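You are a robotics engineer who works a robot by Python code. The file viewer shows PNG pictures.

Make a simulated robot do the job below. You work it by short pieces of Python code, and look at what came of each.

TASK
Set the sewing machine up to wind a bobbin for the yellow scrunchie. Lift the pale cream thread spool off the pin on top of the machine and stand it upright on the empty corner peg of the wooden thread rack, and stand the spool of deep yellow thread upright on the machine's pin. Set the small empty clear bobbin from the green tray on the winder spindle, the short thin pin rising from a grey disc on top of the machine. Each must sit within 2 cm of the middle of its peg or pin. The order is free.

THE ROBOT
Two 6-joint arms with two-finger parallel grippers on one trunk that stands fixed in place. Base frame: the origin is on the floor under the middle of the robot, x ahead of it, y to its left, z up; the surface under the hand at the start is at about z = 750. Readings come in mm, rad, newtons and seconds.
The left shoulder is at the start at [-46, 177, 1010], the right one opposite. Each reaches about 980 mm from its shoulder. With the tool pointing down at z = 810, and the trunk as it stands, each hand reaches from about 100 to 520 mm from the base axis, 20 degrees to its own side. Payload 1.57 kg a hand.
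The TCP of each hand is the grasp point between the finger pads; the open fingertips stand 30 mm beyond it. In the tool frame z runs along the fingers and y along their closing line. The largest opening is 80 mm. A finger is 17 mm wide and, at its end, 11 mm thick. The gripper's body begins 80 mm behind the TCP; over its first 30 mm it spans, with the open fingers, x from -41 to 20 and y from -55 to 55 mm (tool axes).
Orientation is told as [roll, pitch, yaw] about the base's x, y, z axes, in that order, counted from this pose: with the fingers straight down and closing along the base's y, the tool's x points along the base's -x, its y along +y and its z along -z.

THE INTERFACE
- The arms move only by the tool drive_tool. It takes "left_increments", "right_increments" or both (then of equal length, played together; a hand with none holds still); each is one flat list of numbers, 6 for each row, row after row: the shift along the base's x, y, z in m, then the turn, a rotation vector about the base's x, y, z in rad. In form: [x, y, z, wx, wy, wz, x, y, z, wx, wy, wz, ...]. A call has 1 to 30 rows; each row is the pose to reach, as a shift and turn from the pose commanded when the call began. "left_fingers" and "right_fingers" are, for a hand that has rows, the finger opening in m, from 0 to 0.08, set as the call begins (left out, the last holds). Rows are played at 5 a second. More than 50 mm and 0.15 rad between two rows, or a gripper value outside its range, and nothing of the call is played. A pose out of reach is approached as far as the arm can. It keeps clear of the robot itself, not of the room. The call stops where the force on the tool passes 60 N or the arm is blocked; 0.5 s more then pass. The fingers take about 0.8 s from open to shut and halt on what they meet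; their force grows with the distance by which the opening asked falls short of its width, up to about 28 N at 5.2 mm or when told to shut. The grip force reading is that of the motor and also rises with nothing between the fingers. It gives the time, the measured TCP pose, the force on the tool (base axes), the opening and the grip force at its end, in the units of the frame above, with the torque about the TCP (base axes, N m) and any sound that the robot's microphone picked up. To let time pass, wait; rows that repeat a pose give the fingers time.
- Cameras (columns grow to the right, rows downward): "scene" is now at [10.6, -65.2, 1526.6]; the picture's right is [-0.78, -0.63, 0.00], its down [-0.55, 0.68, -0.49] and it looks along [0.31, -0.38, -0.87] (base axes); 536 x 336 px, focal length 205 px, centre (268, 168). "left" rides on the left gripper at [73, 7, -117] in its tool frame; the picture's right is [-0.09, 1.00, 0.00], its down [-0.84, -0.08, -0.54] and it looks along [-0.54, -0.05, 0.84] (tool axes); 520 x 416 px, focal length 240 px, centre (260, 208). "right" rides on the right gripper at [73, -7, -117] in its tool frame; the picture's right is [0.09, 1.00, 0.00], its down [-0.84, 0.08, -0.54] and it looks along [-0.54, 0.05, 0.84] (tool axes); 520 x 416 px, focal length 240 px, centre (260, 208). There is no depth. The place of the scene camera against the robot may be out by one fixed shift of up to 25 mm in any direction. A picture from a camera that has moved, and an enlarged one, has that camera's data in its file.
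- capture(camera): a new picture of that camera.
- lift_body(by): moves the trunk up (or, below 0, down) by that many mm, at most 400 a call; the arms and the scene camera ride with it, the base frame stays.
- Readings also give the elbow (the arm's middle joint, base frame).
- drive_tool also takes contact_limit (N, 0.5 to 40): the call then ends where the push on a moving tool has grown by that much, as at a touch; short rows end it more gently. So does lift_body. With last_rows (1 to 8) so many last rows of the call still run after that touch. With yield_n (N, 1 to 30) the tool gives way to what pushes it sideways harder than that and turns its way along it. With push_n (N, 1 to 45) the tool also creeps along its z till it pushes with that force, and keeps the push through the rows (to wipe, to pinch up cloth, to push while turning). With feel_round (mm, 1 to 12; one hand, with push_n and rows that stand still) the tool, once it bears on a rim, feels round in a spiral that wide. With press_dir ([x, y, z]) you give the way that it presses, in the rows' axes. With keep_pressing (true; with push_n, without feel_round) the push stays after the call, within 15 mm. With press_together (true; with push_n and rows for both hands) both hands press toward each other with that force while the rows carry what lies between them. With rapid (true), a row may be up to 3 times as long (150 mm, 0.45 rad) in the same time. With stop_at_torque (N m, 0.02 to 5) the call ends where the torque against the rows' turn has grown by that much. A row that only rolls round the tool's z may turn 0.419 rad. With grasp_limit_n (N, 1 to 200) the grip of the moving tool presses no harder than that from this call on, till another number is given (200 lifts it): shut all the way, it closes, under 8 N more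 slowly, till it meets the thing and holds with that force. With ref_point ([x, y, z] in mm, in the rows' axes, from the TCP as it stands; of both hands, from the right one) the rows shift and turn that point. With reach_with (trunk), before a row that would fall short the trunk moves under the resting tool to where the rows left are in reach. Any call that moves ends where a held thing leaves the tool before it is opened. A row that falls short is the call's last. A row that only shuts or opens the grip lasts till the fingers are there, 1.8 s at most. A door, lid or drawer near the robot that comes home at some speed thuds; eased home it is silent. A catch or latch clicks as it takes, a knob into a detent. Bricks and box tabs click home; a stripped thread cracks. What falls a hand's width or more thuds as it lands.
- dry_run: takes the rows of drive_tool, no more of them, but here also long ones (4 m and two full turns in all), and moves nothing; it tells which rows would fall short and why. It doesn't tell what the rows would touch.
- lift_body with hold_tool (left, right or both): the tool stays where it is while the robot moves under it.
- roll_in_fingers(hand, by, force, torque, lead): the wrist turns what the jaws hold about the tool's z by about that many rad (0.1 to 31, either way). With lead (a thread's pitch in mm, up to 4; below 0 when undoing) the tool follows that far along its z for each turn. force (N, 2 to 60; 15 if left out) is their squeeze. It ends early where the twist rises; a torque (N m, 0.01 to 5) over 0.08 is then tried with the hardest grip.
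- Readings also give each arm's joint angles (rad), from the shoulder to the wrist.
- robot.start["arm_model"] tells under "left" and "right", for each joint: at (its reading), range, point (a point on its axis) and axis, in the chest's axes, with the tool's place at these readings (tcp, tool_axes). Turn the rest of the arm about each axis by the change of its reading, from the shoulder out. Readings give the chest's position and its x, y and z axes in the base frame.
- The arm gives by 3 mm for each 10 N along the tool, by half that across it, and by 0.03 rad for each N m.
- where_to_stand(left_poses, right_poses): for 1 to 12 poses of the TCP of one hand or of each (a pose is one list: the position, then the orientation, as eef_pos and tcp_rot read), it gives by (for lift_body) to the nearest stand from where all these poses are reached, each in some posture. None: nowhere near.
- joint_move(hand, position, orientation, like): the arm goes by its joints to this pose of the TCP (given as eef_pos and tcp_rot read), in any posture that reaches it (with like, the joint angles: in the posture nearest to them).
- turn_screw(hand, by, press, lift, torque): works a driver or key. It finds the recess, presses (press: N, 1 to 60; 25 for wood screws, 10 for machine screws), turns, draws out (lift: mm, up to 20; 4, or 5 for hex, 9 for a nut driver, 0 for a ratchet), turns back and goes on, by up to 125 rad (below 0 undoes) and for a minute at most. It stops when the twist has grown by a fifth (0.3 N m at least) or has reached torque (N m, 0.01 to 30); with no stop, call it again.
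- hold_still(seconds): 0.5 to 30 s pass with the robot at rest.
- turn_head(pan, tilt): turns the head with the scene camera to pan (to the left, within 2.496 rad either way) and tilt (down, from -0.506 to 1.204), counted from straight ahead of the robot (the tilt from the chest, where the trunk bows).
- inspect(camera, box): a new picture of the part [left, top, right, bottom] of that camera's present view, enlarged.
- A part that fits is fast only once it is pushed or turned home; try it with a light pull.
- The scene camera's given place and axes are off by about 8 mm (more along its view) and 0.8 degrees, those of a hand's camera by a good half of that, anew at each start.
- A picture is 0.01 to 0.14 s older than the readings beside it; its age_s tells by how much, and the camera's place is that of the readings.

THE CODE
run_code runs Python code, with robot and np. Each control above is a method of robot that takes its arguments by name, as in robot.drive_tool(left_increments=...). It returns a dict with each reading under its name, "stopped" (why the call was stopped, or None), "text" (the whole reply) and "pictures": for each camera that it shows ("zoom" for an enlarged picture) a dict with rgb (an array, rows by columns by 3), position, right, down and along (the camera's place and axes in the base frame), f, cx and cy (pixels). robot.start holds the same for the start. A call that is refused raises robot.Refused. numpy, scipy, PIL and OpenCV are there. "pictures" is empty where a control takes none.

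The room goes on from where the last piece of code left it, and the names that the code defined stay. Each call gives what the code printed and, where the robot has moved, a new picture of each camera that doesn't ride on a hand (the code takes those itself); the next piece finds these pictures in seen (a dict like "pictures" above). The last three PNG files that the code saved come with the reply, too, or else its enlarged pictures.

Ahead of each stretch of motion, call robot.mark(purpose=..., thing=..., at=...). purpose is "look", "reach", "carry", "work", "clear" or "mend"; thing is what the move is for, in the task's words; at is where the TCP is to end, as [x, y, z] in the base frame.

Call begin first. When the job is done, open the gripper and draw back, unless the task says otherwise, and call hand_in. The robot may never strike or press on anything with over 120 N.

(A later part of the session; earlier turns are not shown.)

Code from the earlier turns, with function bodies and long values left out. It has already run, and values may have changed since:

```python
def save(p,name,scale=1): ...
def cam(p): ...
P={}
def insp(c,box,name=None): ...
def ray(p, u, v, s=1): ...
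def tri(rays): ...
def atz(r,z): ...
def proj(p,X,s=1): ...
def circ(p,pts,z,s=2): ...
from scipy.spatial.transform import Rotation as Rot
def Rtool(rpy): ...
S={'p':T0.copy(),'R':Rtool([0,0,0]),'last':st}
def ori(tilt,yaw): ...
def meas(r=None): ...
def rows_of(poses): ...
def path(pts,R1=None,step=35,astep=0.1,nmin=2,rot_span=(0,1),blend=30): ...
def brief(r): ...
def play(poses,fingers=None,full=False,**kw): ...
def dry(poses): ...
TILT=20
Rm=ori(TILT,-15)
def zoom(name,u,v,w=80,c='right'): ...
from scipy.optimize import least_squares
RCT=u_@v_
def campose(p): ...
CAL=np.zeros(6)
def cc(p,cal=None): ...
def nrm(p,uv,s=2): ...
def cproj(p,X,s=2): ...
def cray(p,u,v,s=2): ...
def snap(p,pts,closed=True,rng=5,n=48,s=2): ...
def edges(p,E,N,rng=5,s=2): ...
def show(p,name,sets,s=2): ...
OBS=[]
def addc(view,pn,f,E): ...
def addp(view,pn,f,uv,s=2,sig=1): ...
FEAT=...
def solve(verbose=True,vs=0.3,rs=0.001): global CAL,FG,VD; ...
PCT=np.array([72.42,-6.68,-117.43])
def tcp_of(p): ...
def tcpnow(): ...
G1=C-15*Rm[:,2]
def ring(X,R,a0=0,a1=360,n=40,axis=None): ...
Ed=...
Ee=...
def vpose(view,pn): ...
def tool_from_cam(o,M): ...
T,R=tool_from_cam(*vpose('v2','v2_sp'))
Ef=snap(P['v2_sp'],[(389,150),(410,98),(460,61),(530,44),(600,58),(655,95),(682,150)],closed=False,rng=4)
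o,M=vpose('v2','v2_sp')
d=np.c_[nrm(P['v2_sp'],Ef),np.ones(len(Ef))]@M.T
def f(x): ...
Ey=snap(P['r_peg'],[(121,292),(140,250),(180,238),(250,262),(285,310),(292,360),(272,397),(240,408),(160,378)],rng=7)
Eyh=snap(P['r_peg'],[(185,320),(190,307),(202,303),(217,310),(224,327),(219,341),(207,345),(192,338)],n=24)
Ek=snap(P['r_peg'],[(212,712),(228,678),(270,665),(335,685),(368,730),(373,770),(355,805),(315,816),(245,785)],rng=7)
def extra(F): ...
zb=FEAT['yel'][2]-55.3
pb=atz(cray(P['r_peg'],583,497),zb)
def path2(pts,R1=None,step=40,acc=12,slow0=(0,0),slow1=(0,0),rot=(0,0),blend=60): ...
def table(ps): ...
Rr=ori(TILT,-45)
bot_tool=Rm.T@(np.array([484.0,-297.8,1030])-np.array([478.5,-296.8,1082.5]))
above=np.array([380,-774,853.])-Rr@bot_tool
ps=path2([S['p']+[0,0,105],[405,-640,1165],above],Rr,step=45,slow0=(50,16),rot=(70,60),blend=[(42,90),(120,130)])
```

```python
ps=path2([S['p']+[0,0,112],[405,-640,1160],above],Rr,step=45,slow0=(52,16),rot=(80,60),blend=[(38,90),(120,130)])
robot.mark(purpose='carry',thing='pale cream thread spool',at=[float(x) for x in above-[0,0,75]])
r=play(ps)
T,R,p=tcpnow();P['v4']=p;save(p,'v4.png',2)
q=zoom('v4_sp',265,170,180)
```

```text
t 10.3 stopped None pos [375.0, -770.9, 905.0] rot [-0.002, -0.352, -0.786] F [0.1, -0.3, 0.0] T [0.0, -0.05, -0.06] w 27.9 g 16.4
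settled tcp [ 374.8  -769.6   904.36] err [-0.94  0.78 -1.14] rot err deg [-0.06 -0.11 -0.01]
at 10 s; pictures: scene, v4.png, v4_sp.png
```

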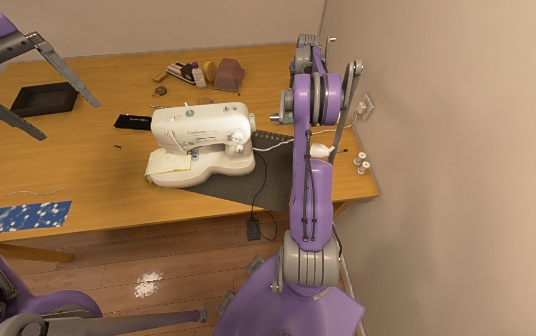

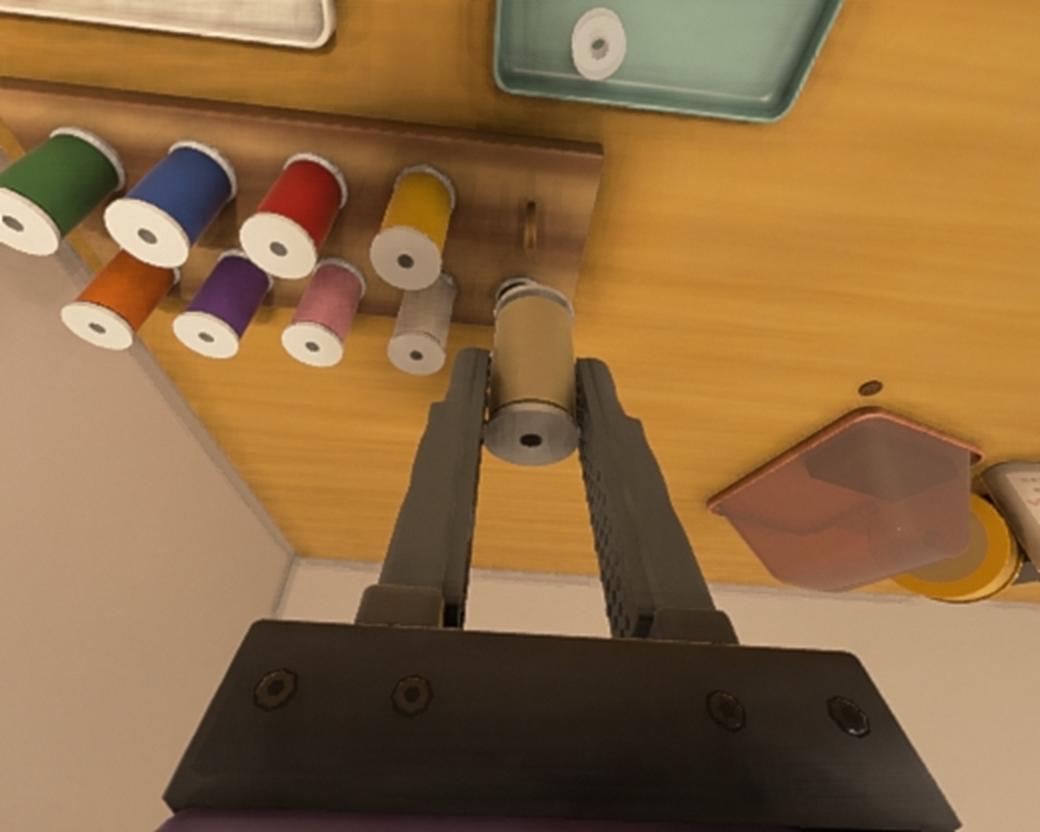

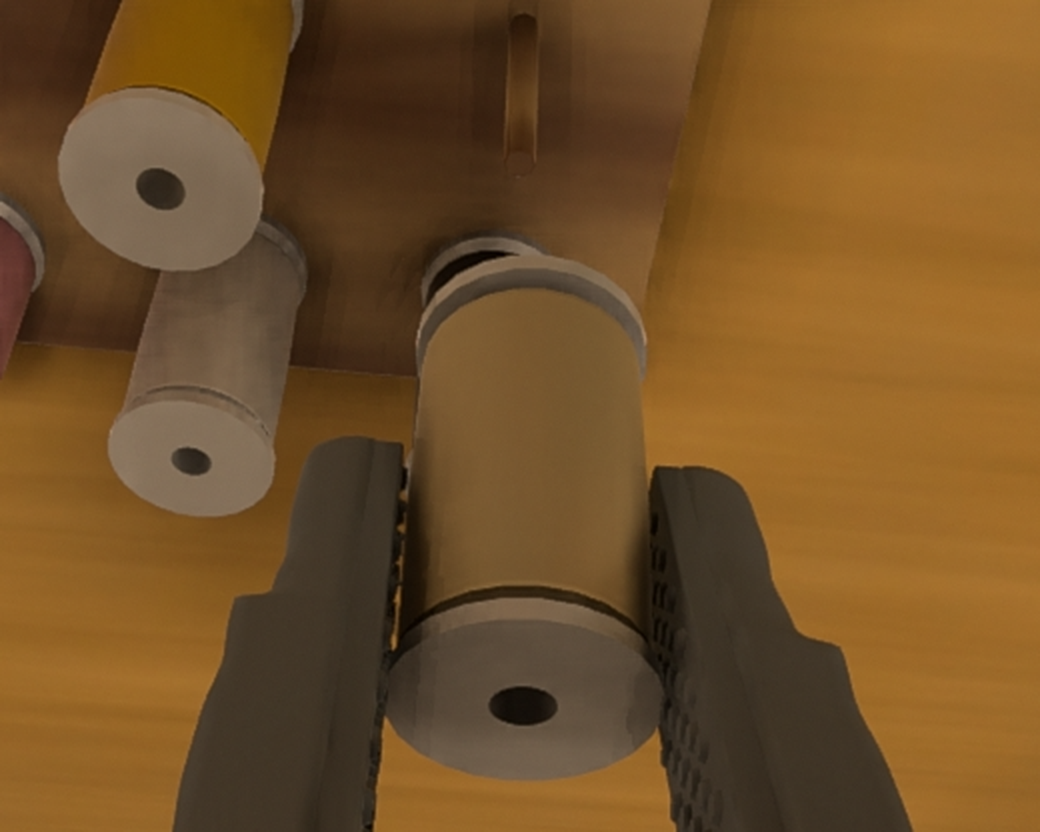

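```python
zoom('v4_peg',265,132,90);zoom('v4_yel',207,115,90);zoom('v4_bob',298,32,90)
```

```text
at 10 s; pictures: v4_peg.png, v4_yel.png, v4_bob.png
```

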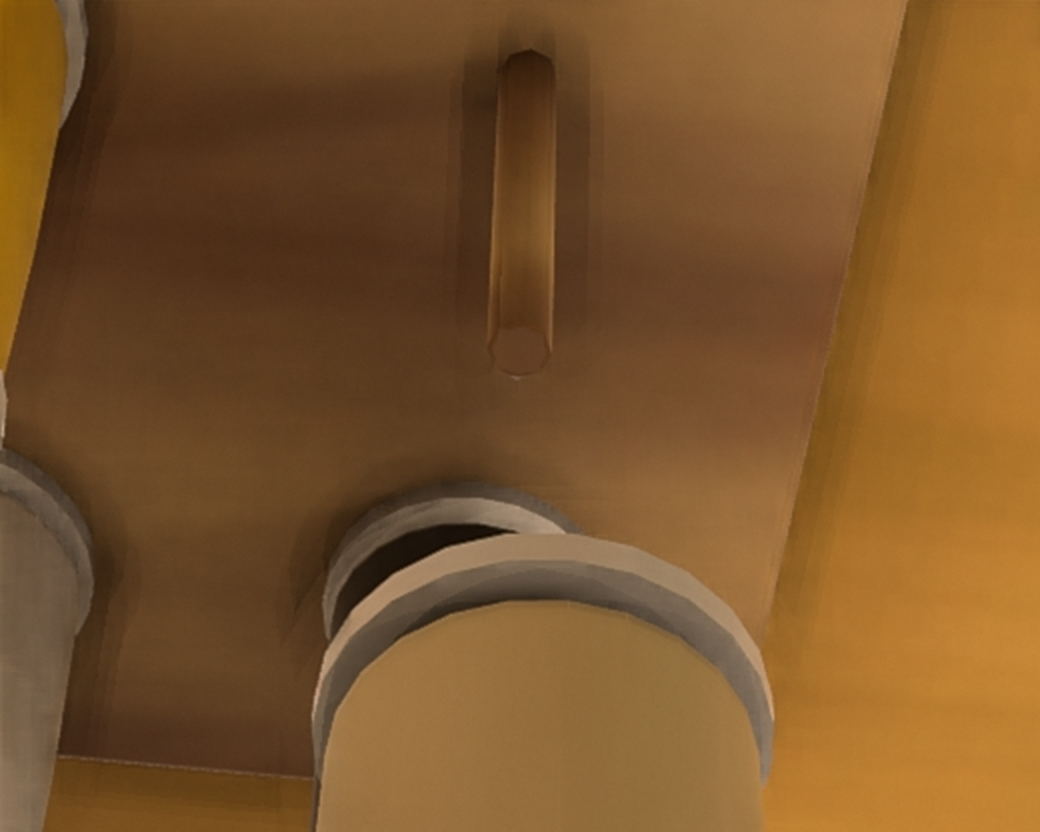

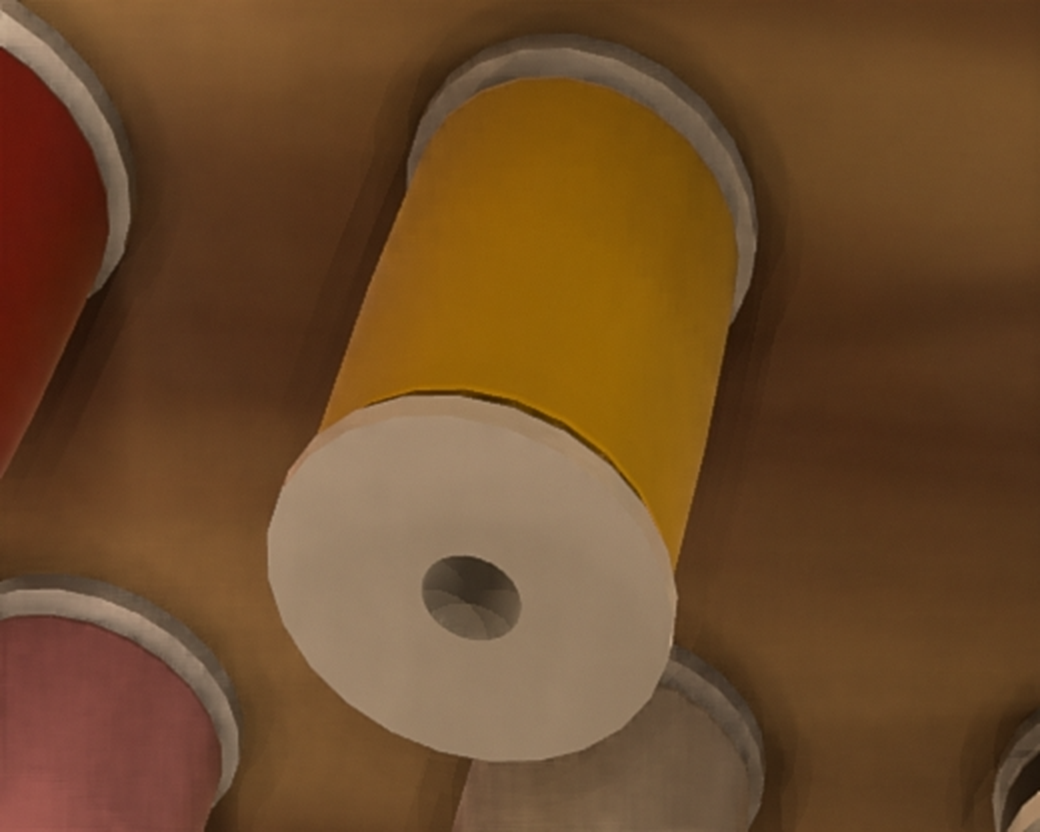

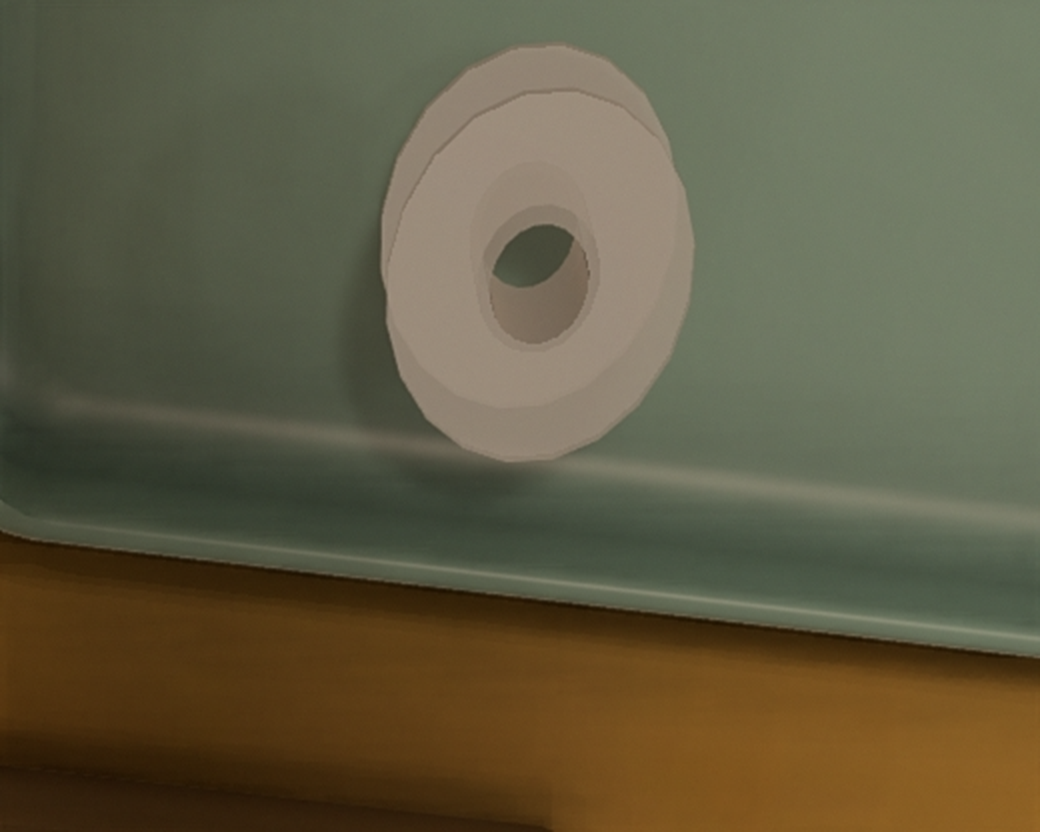

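```python
zoom('v4_top',265,208,80);zoom('v4_btn',435,194,80);zoom('v4_red',148,112,90)
```

```text
at 10 s; pictures: v4_top.png, v4_btn.png, v4_red.png
```

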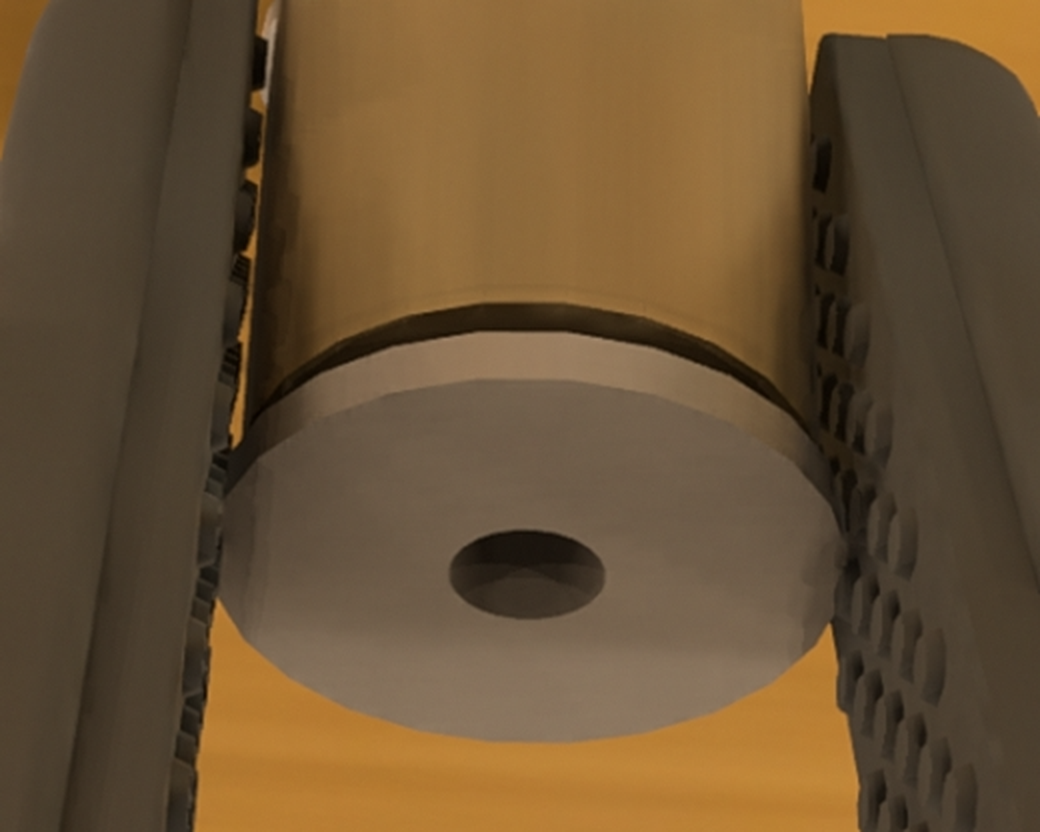

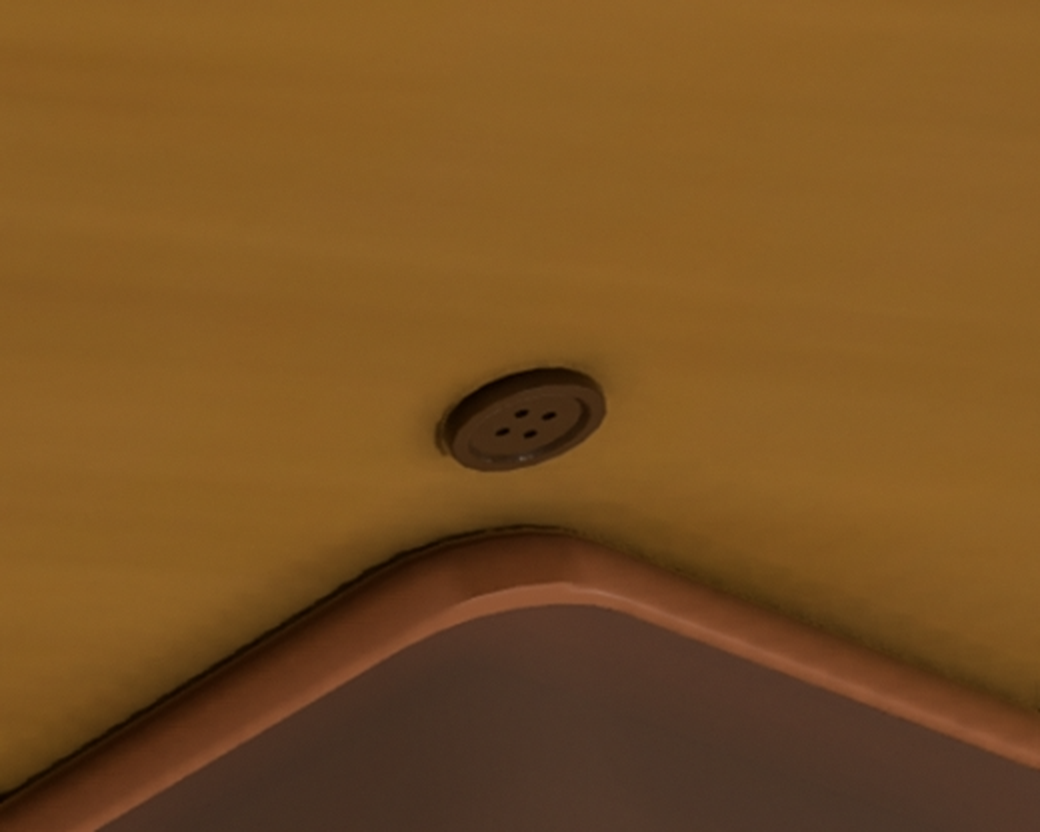

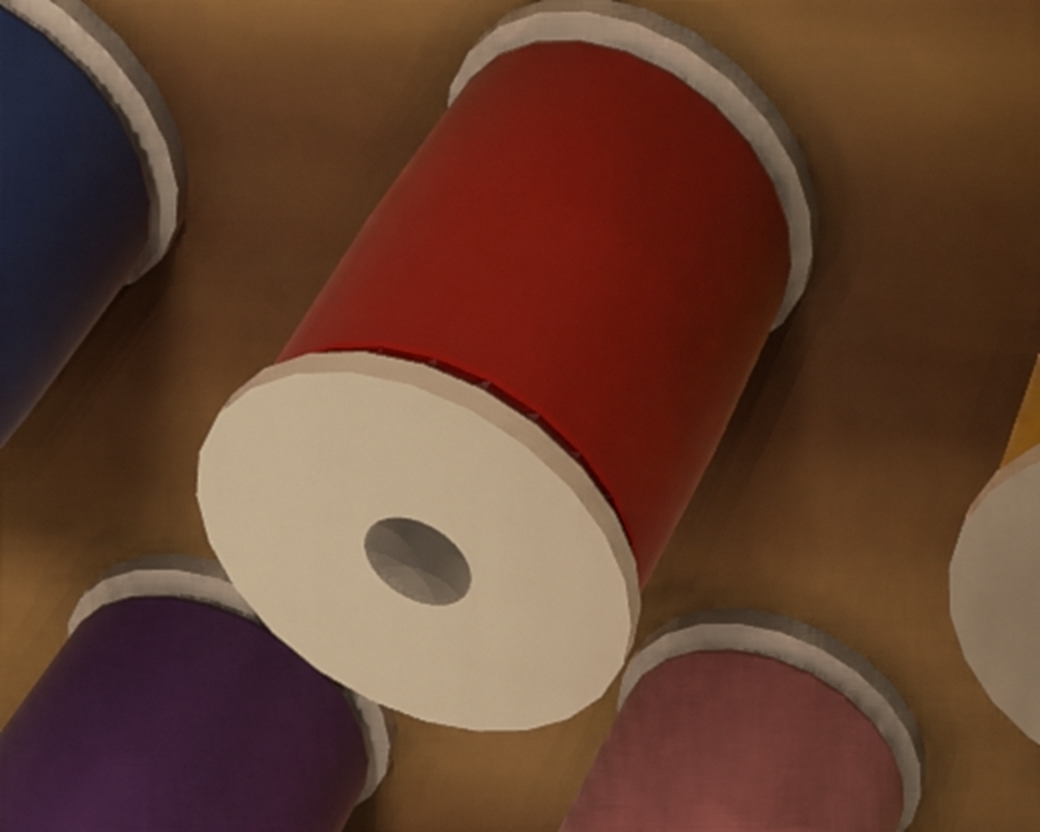

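```python
A1=snap(P['v4_yel'],[(285,488),(268,545),(300,650),(400,735),(510,762),(610,733),(668,660),(677,600)],closed=False)
A2=snap(P['v4_yel'],[(422,590),(434,565),(465,555),(503,567),(521,600),(510,629),(480,640),(440,626)],n=24)
A3=snap(P['v4_yel'],[(412,150),(445,82),(510,40),(570,33),(650,60),(720,125),(757,220),(750,280)],closed=False)
B1=snap(P['v4_peg'],[(490,350),(498,333),(521,326),(542,334),(550,352),(540,370),(518,377),(497,368)],n=24,rng=4)
B2=snap(P['v4_peg'],[(314,700),(335,635),(395,573),(480,539),(550,533),(640,550),(720,598),(765,670),(774,720)],closed=False)
C1=snap(P['v4_top'],[(222,605),(270,675),(380,725),(530,743),(680,722),(790,665),(830,622)],closed=False)
C1b=snap(P['v4_top'],[(290,435),(360,400),(450,381),(530,379),(620,386),(710,412),(780,450)],closed=False,n=24)
C2=snap(P['v4_top'],[(449,573),(470,543),(527,530),(585,544),(606,575),(585,605),(527,619),(470,604)],n=24)
D1=snap(P['v4_bob'],[(387,300),(400,375),(450,440),(520,462),(600,437),(665,360),(694,250),(682,185)],closed=False)
D2=snap(P['v4_bob'],[(402,215),(440,150),(500,103),(555,91),(610,102),(655,135)],closed=False,n=20)
D3=snap(P['v4_bob'],[(382,235),(398,160),(450,85),(520,47),(560,44),(610,62),(655,115)],closed=False)
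D4=snap(P['v4_bob'],[(490,290),(502,250),(545,224),(578,238),(590,272),(577,318),(533,344),(500,325)],n=24)
D5=snap(P['r_tray'],[(300,372),(286,410),(297,448),(325,469),(350,472),(375,462)],closed=False,n=24,rng=4)
D6=snap(P['r_tray'],[(321,417),(326,404),(338,399),(350,404),(355,418),(351,431),(339,435),(326,430)],n=16,rng=3)
B0=snap(P['r_peg'],[(480,536),(484,527),(493,523),(502,527),(506,536),(503,546),(494,550),(484,546)],n=16,rng=3)
R2=snap(P['v4_red'],[(364,548),(375,525),(402,517),(448,533),(471,573),(462,597),(435,605),(390,590)],n=24)
addc('v4','v4_yel','yel',A1);addc('v4','v4_yel','yel/h',A2);addc('v4','v4_yel','yelb',A3)
addc('v4','v4_peg','peg',B1);addc('v0','r_peg','peg',B0);addc('v4','v4_peg','hb',B2)
addp('v4','v4_peg','pegb',(527,73),sig=2);addp('v0','r_peg','pegb',(583,497),sig=2)
addc('v4','v4_top','ht',np.r_[C1,C1b]);addc('v4','v4_top','ht/h',C2)
addc('v4','v4_bob','bob',np.r_[D1,D2]);addc('v4','v4_bob','bob/h',D4);addc('v4','v4_bob','bobb',D3);addc('v0','r_tray','bob',D5);addc('v0','r_tray','bob/h',D6)
addp('v4','v4_btn','btn2',(525.5,423.5))
OBS[:]=[o for o in OBS if o[2]!='blk'];FEAT.pop('blk')
FEAT.update(yel=[348,-812,820,14.8,3.5],yelb=[348,-812,765,14.8,0],peg=[385,-778,803,2.5,0],pegb=[385,-778,765,0,0],hb=[380,-774,853,14.5,0],ht=[380,-774,908,14.5,3.5],bob=[353,-717,763,10.3,3.4],bobb=[353,-717,753,10.3,0])
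def extra(F):
    e=[(F['disc'][:2]-F['spin'][:2])/0.1,(F['peg'][:2]-F['pegb'][:2])/0.1,(F['yel'][[0,1,3]]-F['yelb'][[0,1,3]])/[.1,.1,.05],(F['bob'][[0,1,3]]-F['bobb'][[0,1,3]])/[.1,.1,.05],
       [(F['hb'][3]-F['cream'][3])/0.02,(F['ht'][3]-F['cream'][3])/0.02,(F['yelb'][2]-F['pegb'][2])/0.3]]
    return np.concatenate(e)
solve(vs=0.7,rs=0.0015)
print('peg - held bottom',FEAT['peg'][:3]-FEAT['hb'][:3],'held axis',FEAT['ht'][:3]-FEAT['hb'][:3])
show(P['v4_peg'],'a.png',[B1,B2]);show(P['v4_bob'],'b.png',[D1,D2,D3,D4]);show(P['v4_top'],'c.png',[C1,C1b,C2])
```

```text
cost 132.5 CAL [-4.45 -3.53 -2.54] [ 0.31  0.32 -0.07] sd [0.33 0.49 1.46] [0.08 0.1  0.08] finger [ 8.11 29.86  0.65]
cream [ 482.87 -297.59 1085.58   14.44    3.51] sd [1.21 0.53 1.4 ]
disc [ 400.94 -379.68 1030.66   10.96   -0.  ] sd [1.07 0.48 1.42]
spin [ 400.88 -379.67 1043.79    2.58   -0.  ] sd [1.06 0.47 1.41]
btn [ 730.1  -551.39  752.29    0.     -0.  ] sd [2.11 1.23 2.36]
stop [ 381.7  -398.71 1039.12    0.      0.  ] sd [1.05 0.49 1.44]
btn2 [ 655.08 -677.43  749.84    0.     -0.  ] sd [1.47 1.19 1.69]
tape [ 992.38 -433.55  768.04    0.     -0.  ] sd [8.29 2.34 5.69]
yel [ 345.9  -816.69  815.81   14.59    3.56] sd [1.07 1.05 1.67]
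yelb [ 345.9  -816.68  760.72   14.56    0.  ] sd [1.08 1.06 1.82]
peg [ 382.63 -779.45  801.51    2.23    0.  ] sd [1.11 0.97 1.67]
pegb [ 382.62 -779.49  760.81   -0.      0.  ] sd [1.11 0.97 1.8 ]
hb [ 377.84 -772.6   853.31   14.44    0.  ] sd [1.12 0.92 1.59]
ht [ 377.5  -772.5   908.24   14.44    3.55] sd [1.07 0.89 1.42]
bob [ 349.11 -719.09  763.92   10.09    3.26] sd [1.08 0.85 1.67]
bobb [ 349.1  -719.09  753.29   10.1    -0.  ] sd [1.08 0.85 1.76]
[('v1', 'cream', 0.09), ('v1', 'cream/h', 0.03), ('v1', 'disc', 0.11), ('v1', 'spin', 0.09), ('v0', 'disc', 0.3), ('v0', 'spin', 0.17), ('v0', 'cream/h', 0.08), ('v0', 'cream', 0.06), ('v0', 'btn', [-0.04, -0.11]), ('v1', 'btn', [0.05, -0.06]), ('v0', 'stop', [0.02, -0.06]), ('v1', 'stop', [-0.0, 0.03]), ('v2', 'cream', 0.05), ('v2', 'cream/h', 0.11), ('v2', 'disc', 0.12), ('v2', 'spin', 0.05), ('v2', 'btn', [-0.01, 0.1]), ('v2', 'btn2', [-0.03, -0.06]), ('v1', 'btn2', [0.04, 0.06]), ('v2', 'tape', [0.11, 0.0]), ('v1', 'tape', [-0.14, -0.0]), ('v0', 'yel', 0.57), ('v0', 'yel/h', 0.21), ('v4', 'yel', 0.1), ('v4', 'yel/h', 0.04), ('v4', 'yelb', 0.09), ('v4', 'peg', 0.14), ('v0', 'peg', 0.11), ('v4', 'hb', 0.05), ('v4', 'pegb', [0.09, 0.03]), ('v0', 'pegb', [0.92, -0.36]), ('v4', 'ht', 0.05), ('v4', 'ht/h', 0.02), ('v4', 'bob', 0.04), ('v4', 'bob/h', 0.03), ('v4', 'bobb', 0.05), ('v0', 'bob', 0.07), ('v0', 'bob/h', 0.1), ('v4', 'btn2', [-0.0, 0.01]), ('r_f1', [0.03, 0.01]), ('r_f1', [-0.05, 0.29]), ('r_f2', [0.02, -0.08]), ('r_f2', [0.0, 0.25]), ('v1_f', [0.06, 0.06]), ('v1_f', [-0.14, -0.0]), ('v1_f', [0.03, -0.03]), ('v2_sp', [-0.02, 0.03]), ('v2_sp', [-0.11, -0.09]), ('v2_sp', [0.18, -0.56])]
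{'v0': ([0.41, 0.09, 0.18], [0.4, 0.8, 1.0]), 'v1': ([-0.03, 0.31, 0.83], [0.0, 0.5, -0.7]), 'v2': ([-0.41, -0.48, -1.23], [0.3, -1.3, 0.7]), 'v4': ([0.02, 0.06, 0.03], [-0.1, 0.0, -1.3])}
peg - held bottom [  4.79  -6.84 -51.8 ] held axis [-0.34  0.11 54.93]
at 10 s; pictures: a.png, b.png, c.png
```

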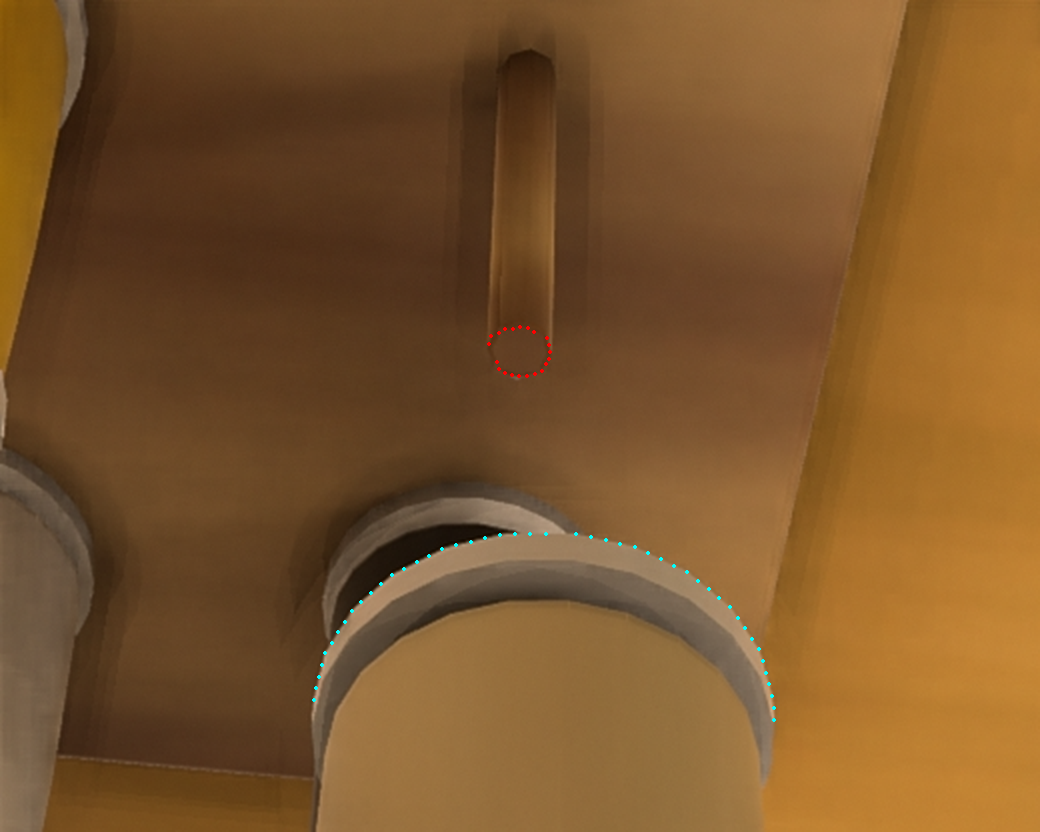

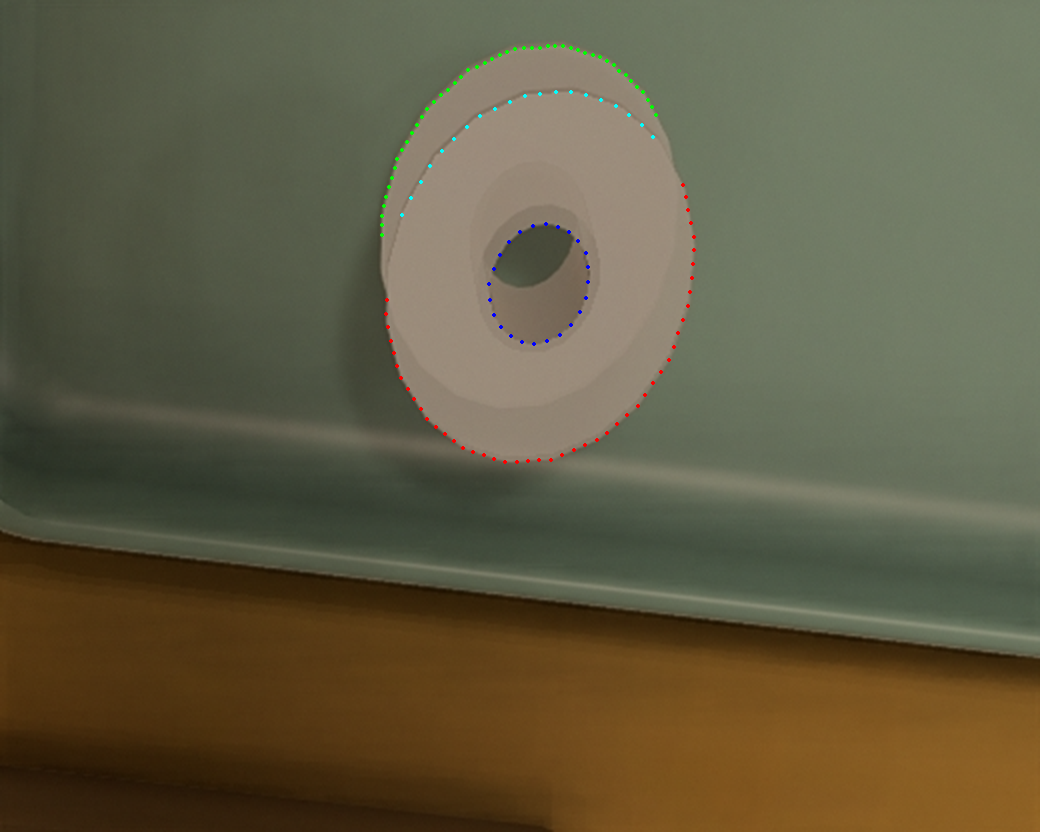

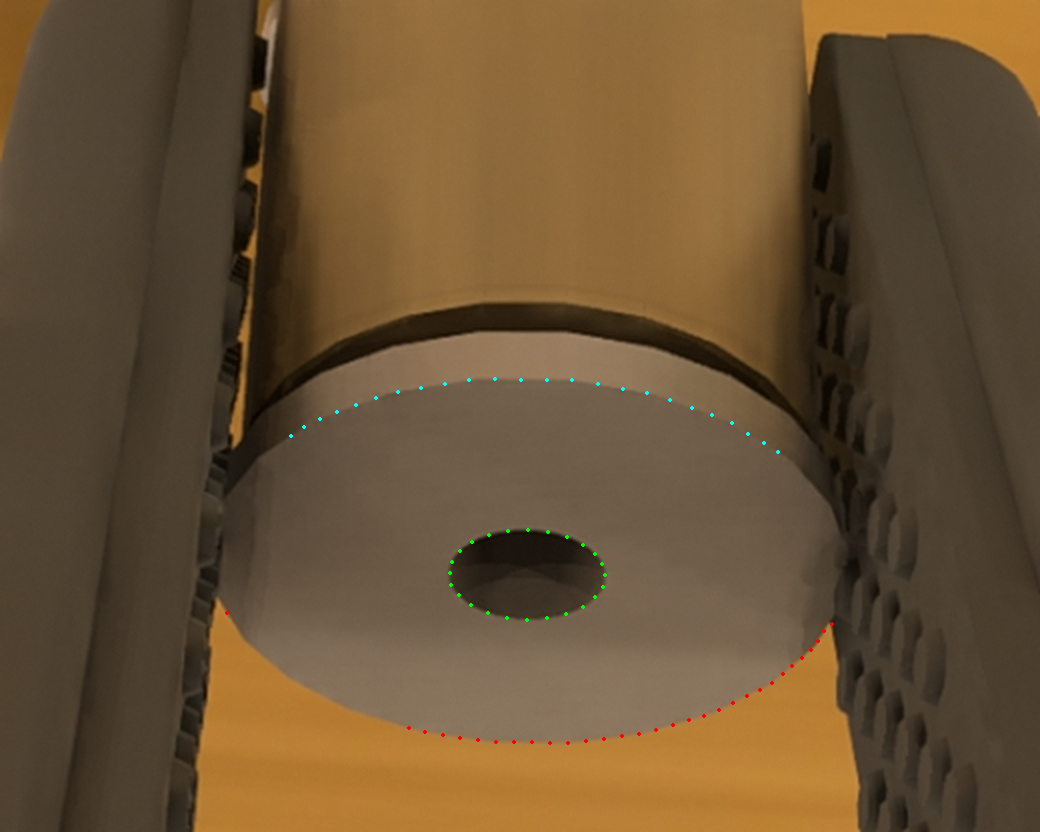

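```python
OBS[:]=[o for o in OBS if not(o[0]=='v0' and o[2] in('yel','disc','pegb'))]
_ex0=extra
def extra(F): return np.r_[_ex0(F),(F['yel'][3]-F['cream'][3])/0.03]
solve(False,vs=0.7,rs=0.0015)
d=FEAT['peg'][:3]-FEAT['hb'][:3];print(d)
tgt=S['p']+d+[0,0,22]
robot.mark(purpose='carry',thing='pale cream thread spool',at=[float(x) for x in tgt-[0,0,62]])
r=play(path2([S['p']+[d[0],d[1],-14],tgt],step=14,blend=[(8,8)]))
T,R,p=tcpnow()
zoom('v5_peg',265,140,90);zoom('v5_yel',200,135,100);zoom('v5_bob',300,40,100)
```

```text
cost 96.6 CAL [-4.49 -3.68 -1.99] [ 0.29  0.34 -0.06] sd [0.32 0.48 1.44] [0.08 0.1  0.08] finger [ 8.09 29.92  0.55]
cream [ 483.64 -297.66 1084.81   14.47    3.51] sd [1.17 0.53 1.37]
disc [ 401.47 -379.72 1030.04   10.95   -0.  ] sd [1.05 0.48 1.41]
spin [ 401.42 -379.76 1043.1     2.58   -0.  ] sd [1.05 0.47 1.39]
btn [ 732.05 -552.17  750.23    0.     -0.  ] sd [2.01 1.22 2.28]
stop [ 382.24 -398.83 1038.38    0.      0.  ] sd [1.03 0.49 1.43]
btn2 [ 655.74 -677.22  749.27    0.     -0.  ] sd [1.45 1.16 1.69]
tape [ 995.74 -434.    765.82   -0.     -0.  ] sd [8.19 2.35 5.63]
yel [ 346.04 -816.38  816.29   14.48    3.54] sd [1.05 0.96 1.54]
yelb [ 346.05 -816.38  761.28   14.47    0.  ] sd [1.06 0.97 1.65]
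peg [ 382.66 -779.31  801.84    2.22    0.  ] sd [1.08 0.92 1.59]
pegb [ 382.64 -779.33  761.27   -0.      0.  ] sd [1.08 0.93 1.66]
hb [ 378.42 -772.97  852.65   14.47    0.  ] sd [1.11 0.92 1.58]
ht [ 378.08 -772.89  907.72   14.47    3.56] sd [1.05 0.88 1.41]
bob [ 349.51 -719.32  763.16   10.11    3.27] sd [1.07 0.84 1.66]
bobb [ 349.51 -719.32  752.51   10.12   -0.  ] sd [1.08 0.84 1.76]
[  4.25  -6.34 -50.81]
t 11.3 stopped None pos [378.9, -777.0, 876.1] rot [0.001, -0.353, -0.788] F [-0.1, 0.1, -0.7] T [-0.03, 0.01, 0.01] w 27.9 g 16.6
settled tcp [ 379.96 -776.44  875.94] err [-0.02  0.28 -0.75] rot err deg [-0.06 -0.17 -0.11]
at 11 s; pictures: scene, v5_peg.png, v5_yel.png, v5_bob.png
```

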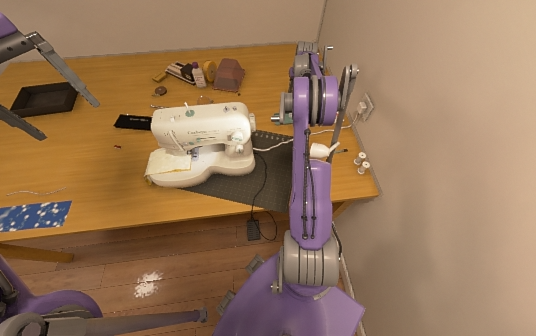

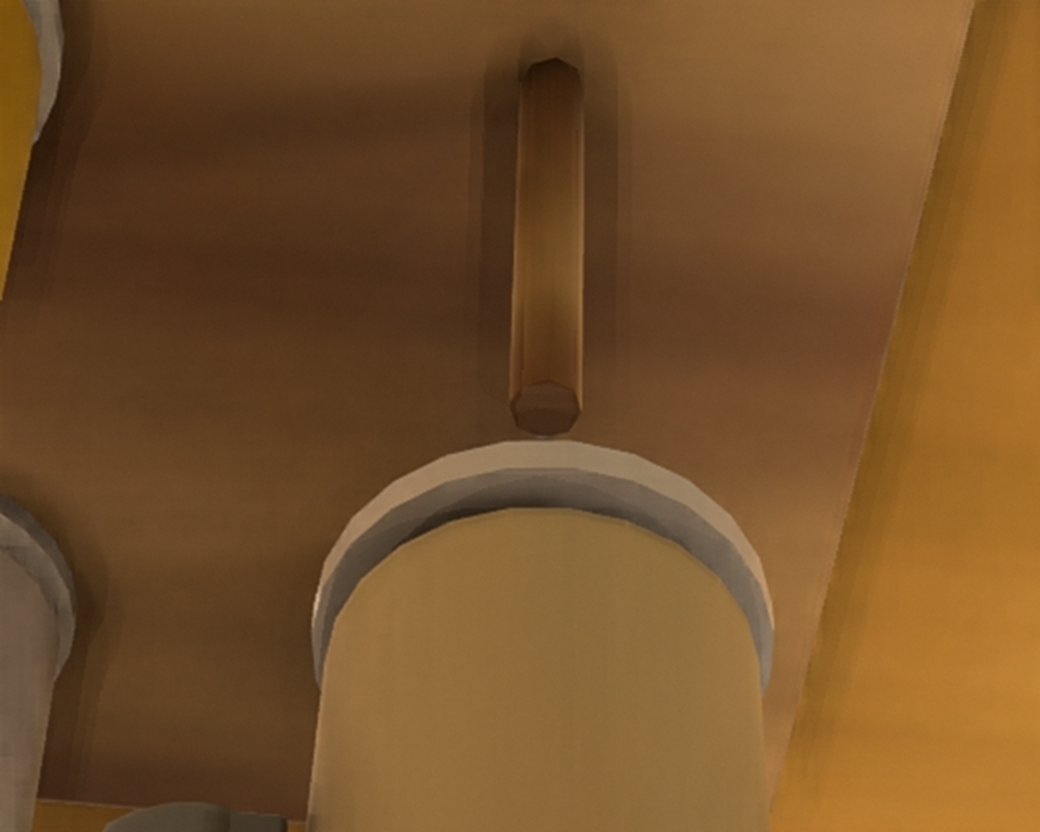

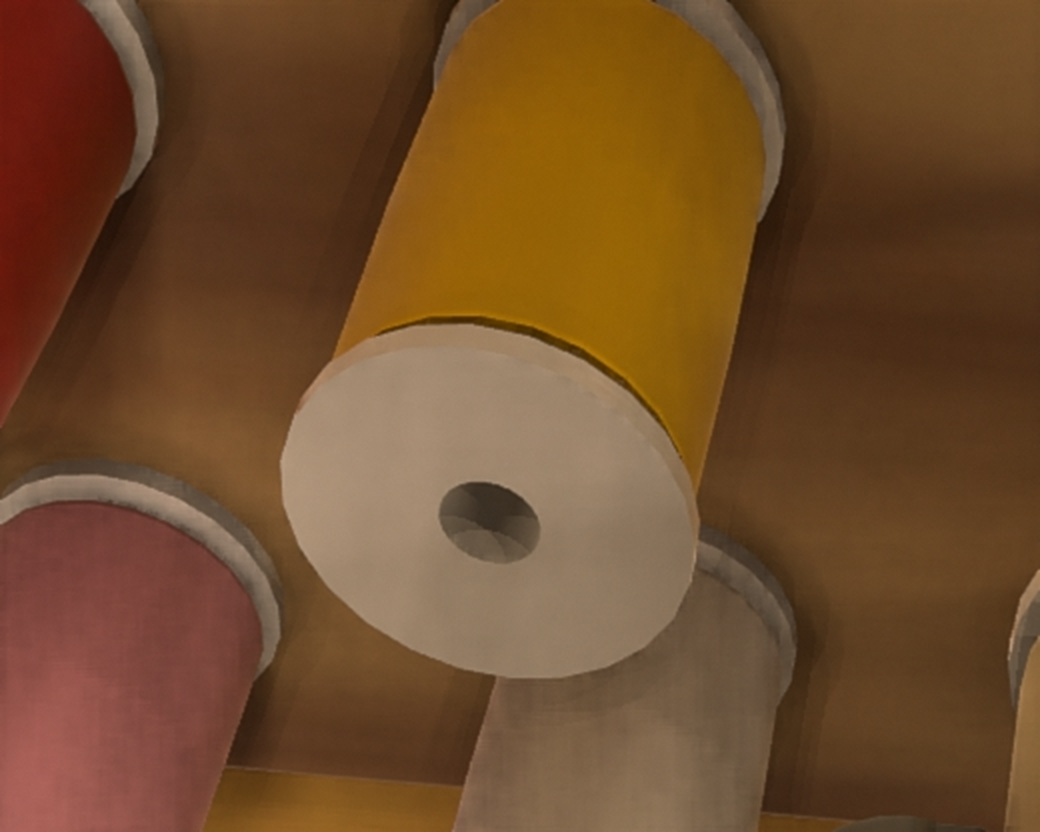

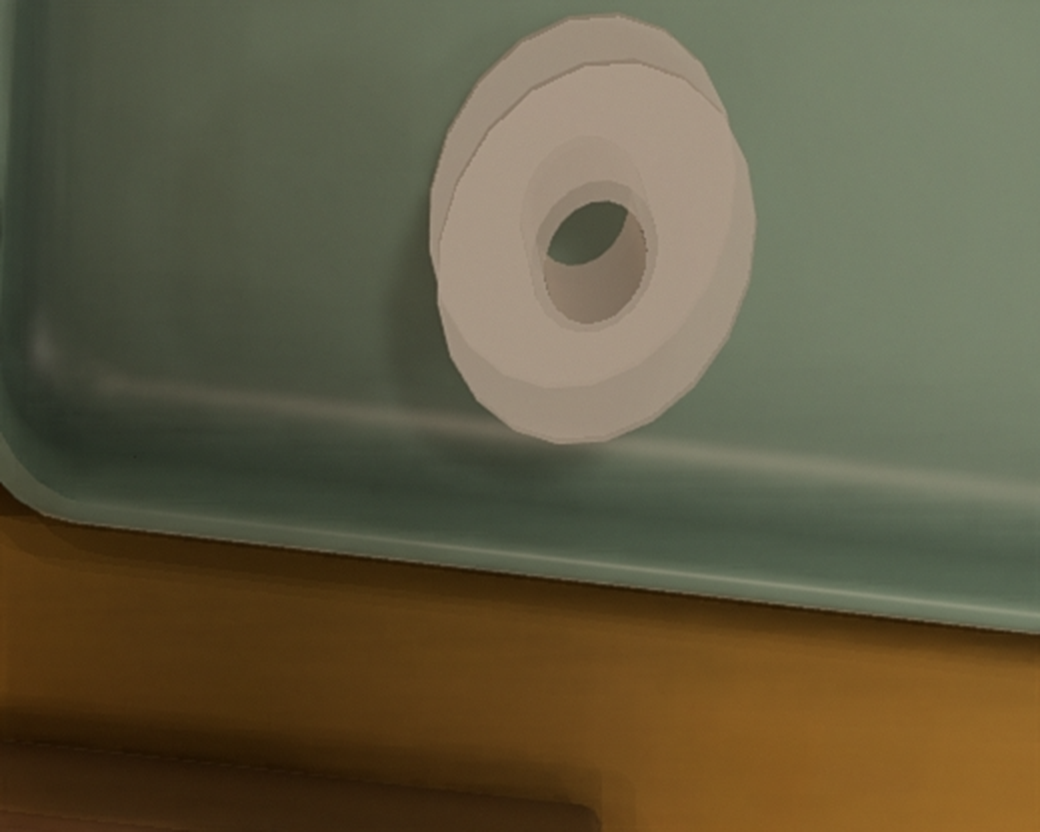

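```python
A1=snap(P['v5_yel'],[(293,420),(281,470),(310,560),(400,642),(530,678),(630,655),(685,600),(698,530)],closed=False)
A2=snap(P['v5_yel'],[(439,513),(452,490),(482,481),(522,494),(541,527),(528,554),(498,563),(457,549)],n=24)
B1=snap(P['v5_peg'],[(511,406),(520,388),(546,380),(571,389),(580,409),(570,428),(544,436),(519,426)],n=24,rng=4)
B2=snap(P['v5_peg'],[(314,606),(335,541),(395,479),(480,445),(550,439),(640,456),(720,504),(765,576),(774,626)],closed=False)
D1=snap(P['v5_bob'],[(438,295),(450,358),(510,428),(570,444),(660,415),(725,335),(756,225),(745,160)],closed=False)
D2=snap(P['v5_bob'],[(456,185),(500,118),(560,74),(620,61),(670,71),(715,103)],closed=False,n=20)
D4=snap(P['v5_bob'],[(544,272),(558,228),(604,201),(636,214),(648,248),(633,298),(588,323),(555,306)],n=24)
addc('v5','v5_yel','yel',A1);addc('v5','v5_yel','yel/h',A2);addc('v5','v5_peg','peg',B1);addc('v5','v5_peg','hb5',B2);addp('v5','v5_peg','pegb',(552,85),sig=3)
addc('v5','v5_bob','bob',np.r_[D1,D2]);addc('v5','v5_bob','bob/h',D4)
FEAT['hb5']=np.r_[FEAT['peg'][:3]+[0,0,22],14.5,0]
_ex1=extra
def extra(F): return np.r_[_ex1(F),(F['hb5'][3]-F['cream'][3])/0.02]
solve(False,vs=0.7,rs=0.0015)
d=FEAT['peg'][:3]-FEAT['hb5'][:3];print(d)
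for v,pn,f in [('v4','v4_peg','hb'),('v5','v5_peg','hb5')]:
    T,R=tool_from_cam(*vpose(v,pn));print(T,R.T@(FEAT[f][:3]-T))
print(S['p'])
```

```text
cost 119.9 CAL [-4.56 -3.71 -2.11] [ 0.27  0.37 -0.1 ] sd [0.31 0.47 1.41] [0.08 0.1  0.08] finger [ 8.09 29.92  0.57]
cream [ 483.68 -297.63 1084.87   14.49    3.52] sd [1.14 0.52 1.32]
disc [ 401.53 -379.78 1030.12   10.95   -0.  ] sd [1.03 0.47 1.36]
spin [ 401.48 -379.82 1043.17    2.58   -0.  ] sd [1.03 0.46 1.35]
btn [ 732.44 -552.09  750.34    0.     -0.  ] sd [1.95 1.17 2.17]
stop [ 382.31 -398.91 1038.46    0.      0.  ] sd [1.01 0.48 1.38]
btn2 [ 656.3  -677.37  749.26   -0.     -0.  ] sd [1.38 1.06 1.54]
tape [ 996.53 -433.76  765.7    -0.     -0.  ] sd [8.15 2.3  5.58]
yel [ 346.49 -816.66  816.17   14.49    3.55] sd [0.95 0.84 1.36]
yelb [ 346.51 -816.66  761.15   14.48    0.  ] sd [0.96 0.85 1.45]
peg [ 383.17 -779.65  801.53    2.3     0.  ] sd [0.99 0.82 1.4 ]
pegb [ 383.16 -779.66  761.12   -0.      0.  ] sd [0.99 0.82 1.45]
hb [ 378.87 -773.21  852.54   14.49    0.  ] sd [1.03 0.84 1.44]
ht [ 378.46 -773.06  907.7    14.49    3.56] sd [0.99 0.8  1.27]
bob [ 349.93 -719.54  763.12   10.11    3.26] sd [0.99 0.76 1.49]
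bobb [ 349.92 -719.54  752.46   10.12   -0.  ] sd [1.   0.76 1.59]
hb5 [ 383.17 -779.59  824.03   14.49    0.  ] sd [1.04 0.85 1.46]
[  0.    -0.06 -22.51]
[ 375.21 -769.82  904.4 ] [13.15  0.16 50.42]
[ 379.44 -776.17  875.96] [13.13  0.16 50.5 ]
[ 379.98 -776.72  876.69]
at 11 s; pictures: none, as the robot has not moved
```

```python
z0=S['p'].copy()
robot.mark(purpose='carry',thing='pale cream thread spool',at=[float(x) for x in z0-[0,0,63]])
dz=list(np.arange(5,61,5))+[62,63.5,65]
r=play([(z0-[0,0,k],S['R']) for k in dz],contact_limit=4)
T,R,p=tcpnow();save(p,'v6.png',2);print('sank',z0-T)
q=zoom('v6_sp',265,180,160)
```

```text
time: 14.9
left_eef_pos: [408.3, -63.2, 1284.9]
left_tcp_rot: [-0.001, -0.001, 0.0]
left_ft_force: [-0.1, -0.1, 0.2]
left_wrist_torque: [-0.02, -0.01, -0.01]
left_width: 80.0
left_grasp_force: 0.1
left_joint angles: [-0.552, 0.456, 0.0, 0.709, -0.066, 1.463, 0.555]
left_elbow: [119.7, 96.1, 1297.8]
right_eef_pos: [378.6, -777.2, 813.8]
right_tcp_rot: [0.001, -0.353, -0.788]
right_ft_force: [0.1, -0.5, -0.1]
right_wrist_torque: [0.01, -0.02, 0.01]
right_width: 27.9
right_grasp_force: 16.8
right_joint angles: [0.977, 0.939, 0.0, 2.044, 0.176, 1.155, -0.213]
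right_elbow: [131.7, -403.8, 1190.5]
right joints allow a turn about the tool's z of: [3.142, -2.793]
trunk travel left (down, up): [-291.0, 37.0]
chest position: [-76.4, 0.7, 1013.3]
chest axes: [[0.9921, 0.0, -0.1258], [0.0, 1.0, 0.0], [0.1258, 0.0, 0.9921]]
head pan, tilt: [-0.894, 1.056]
stopped in row 15 (right hand): the force on the tool changed by as much as was asked; the commanded pose now lies on the row's line, as far along as the tool got
settled tcp [ 379.2  -776.81  814.06] err [0.6  0.39 0.26] rot err deg [-0.05 -0.05 -0.1 ]
sank [ 0.78  0.08 62.63]
at 15 s; pictures: scene, v6.png, v6_sp.png
```

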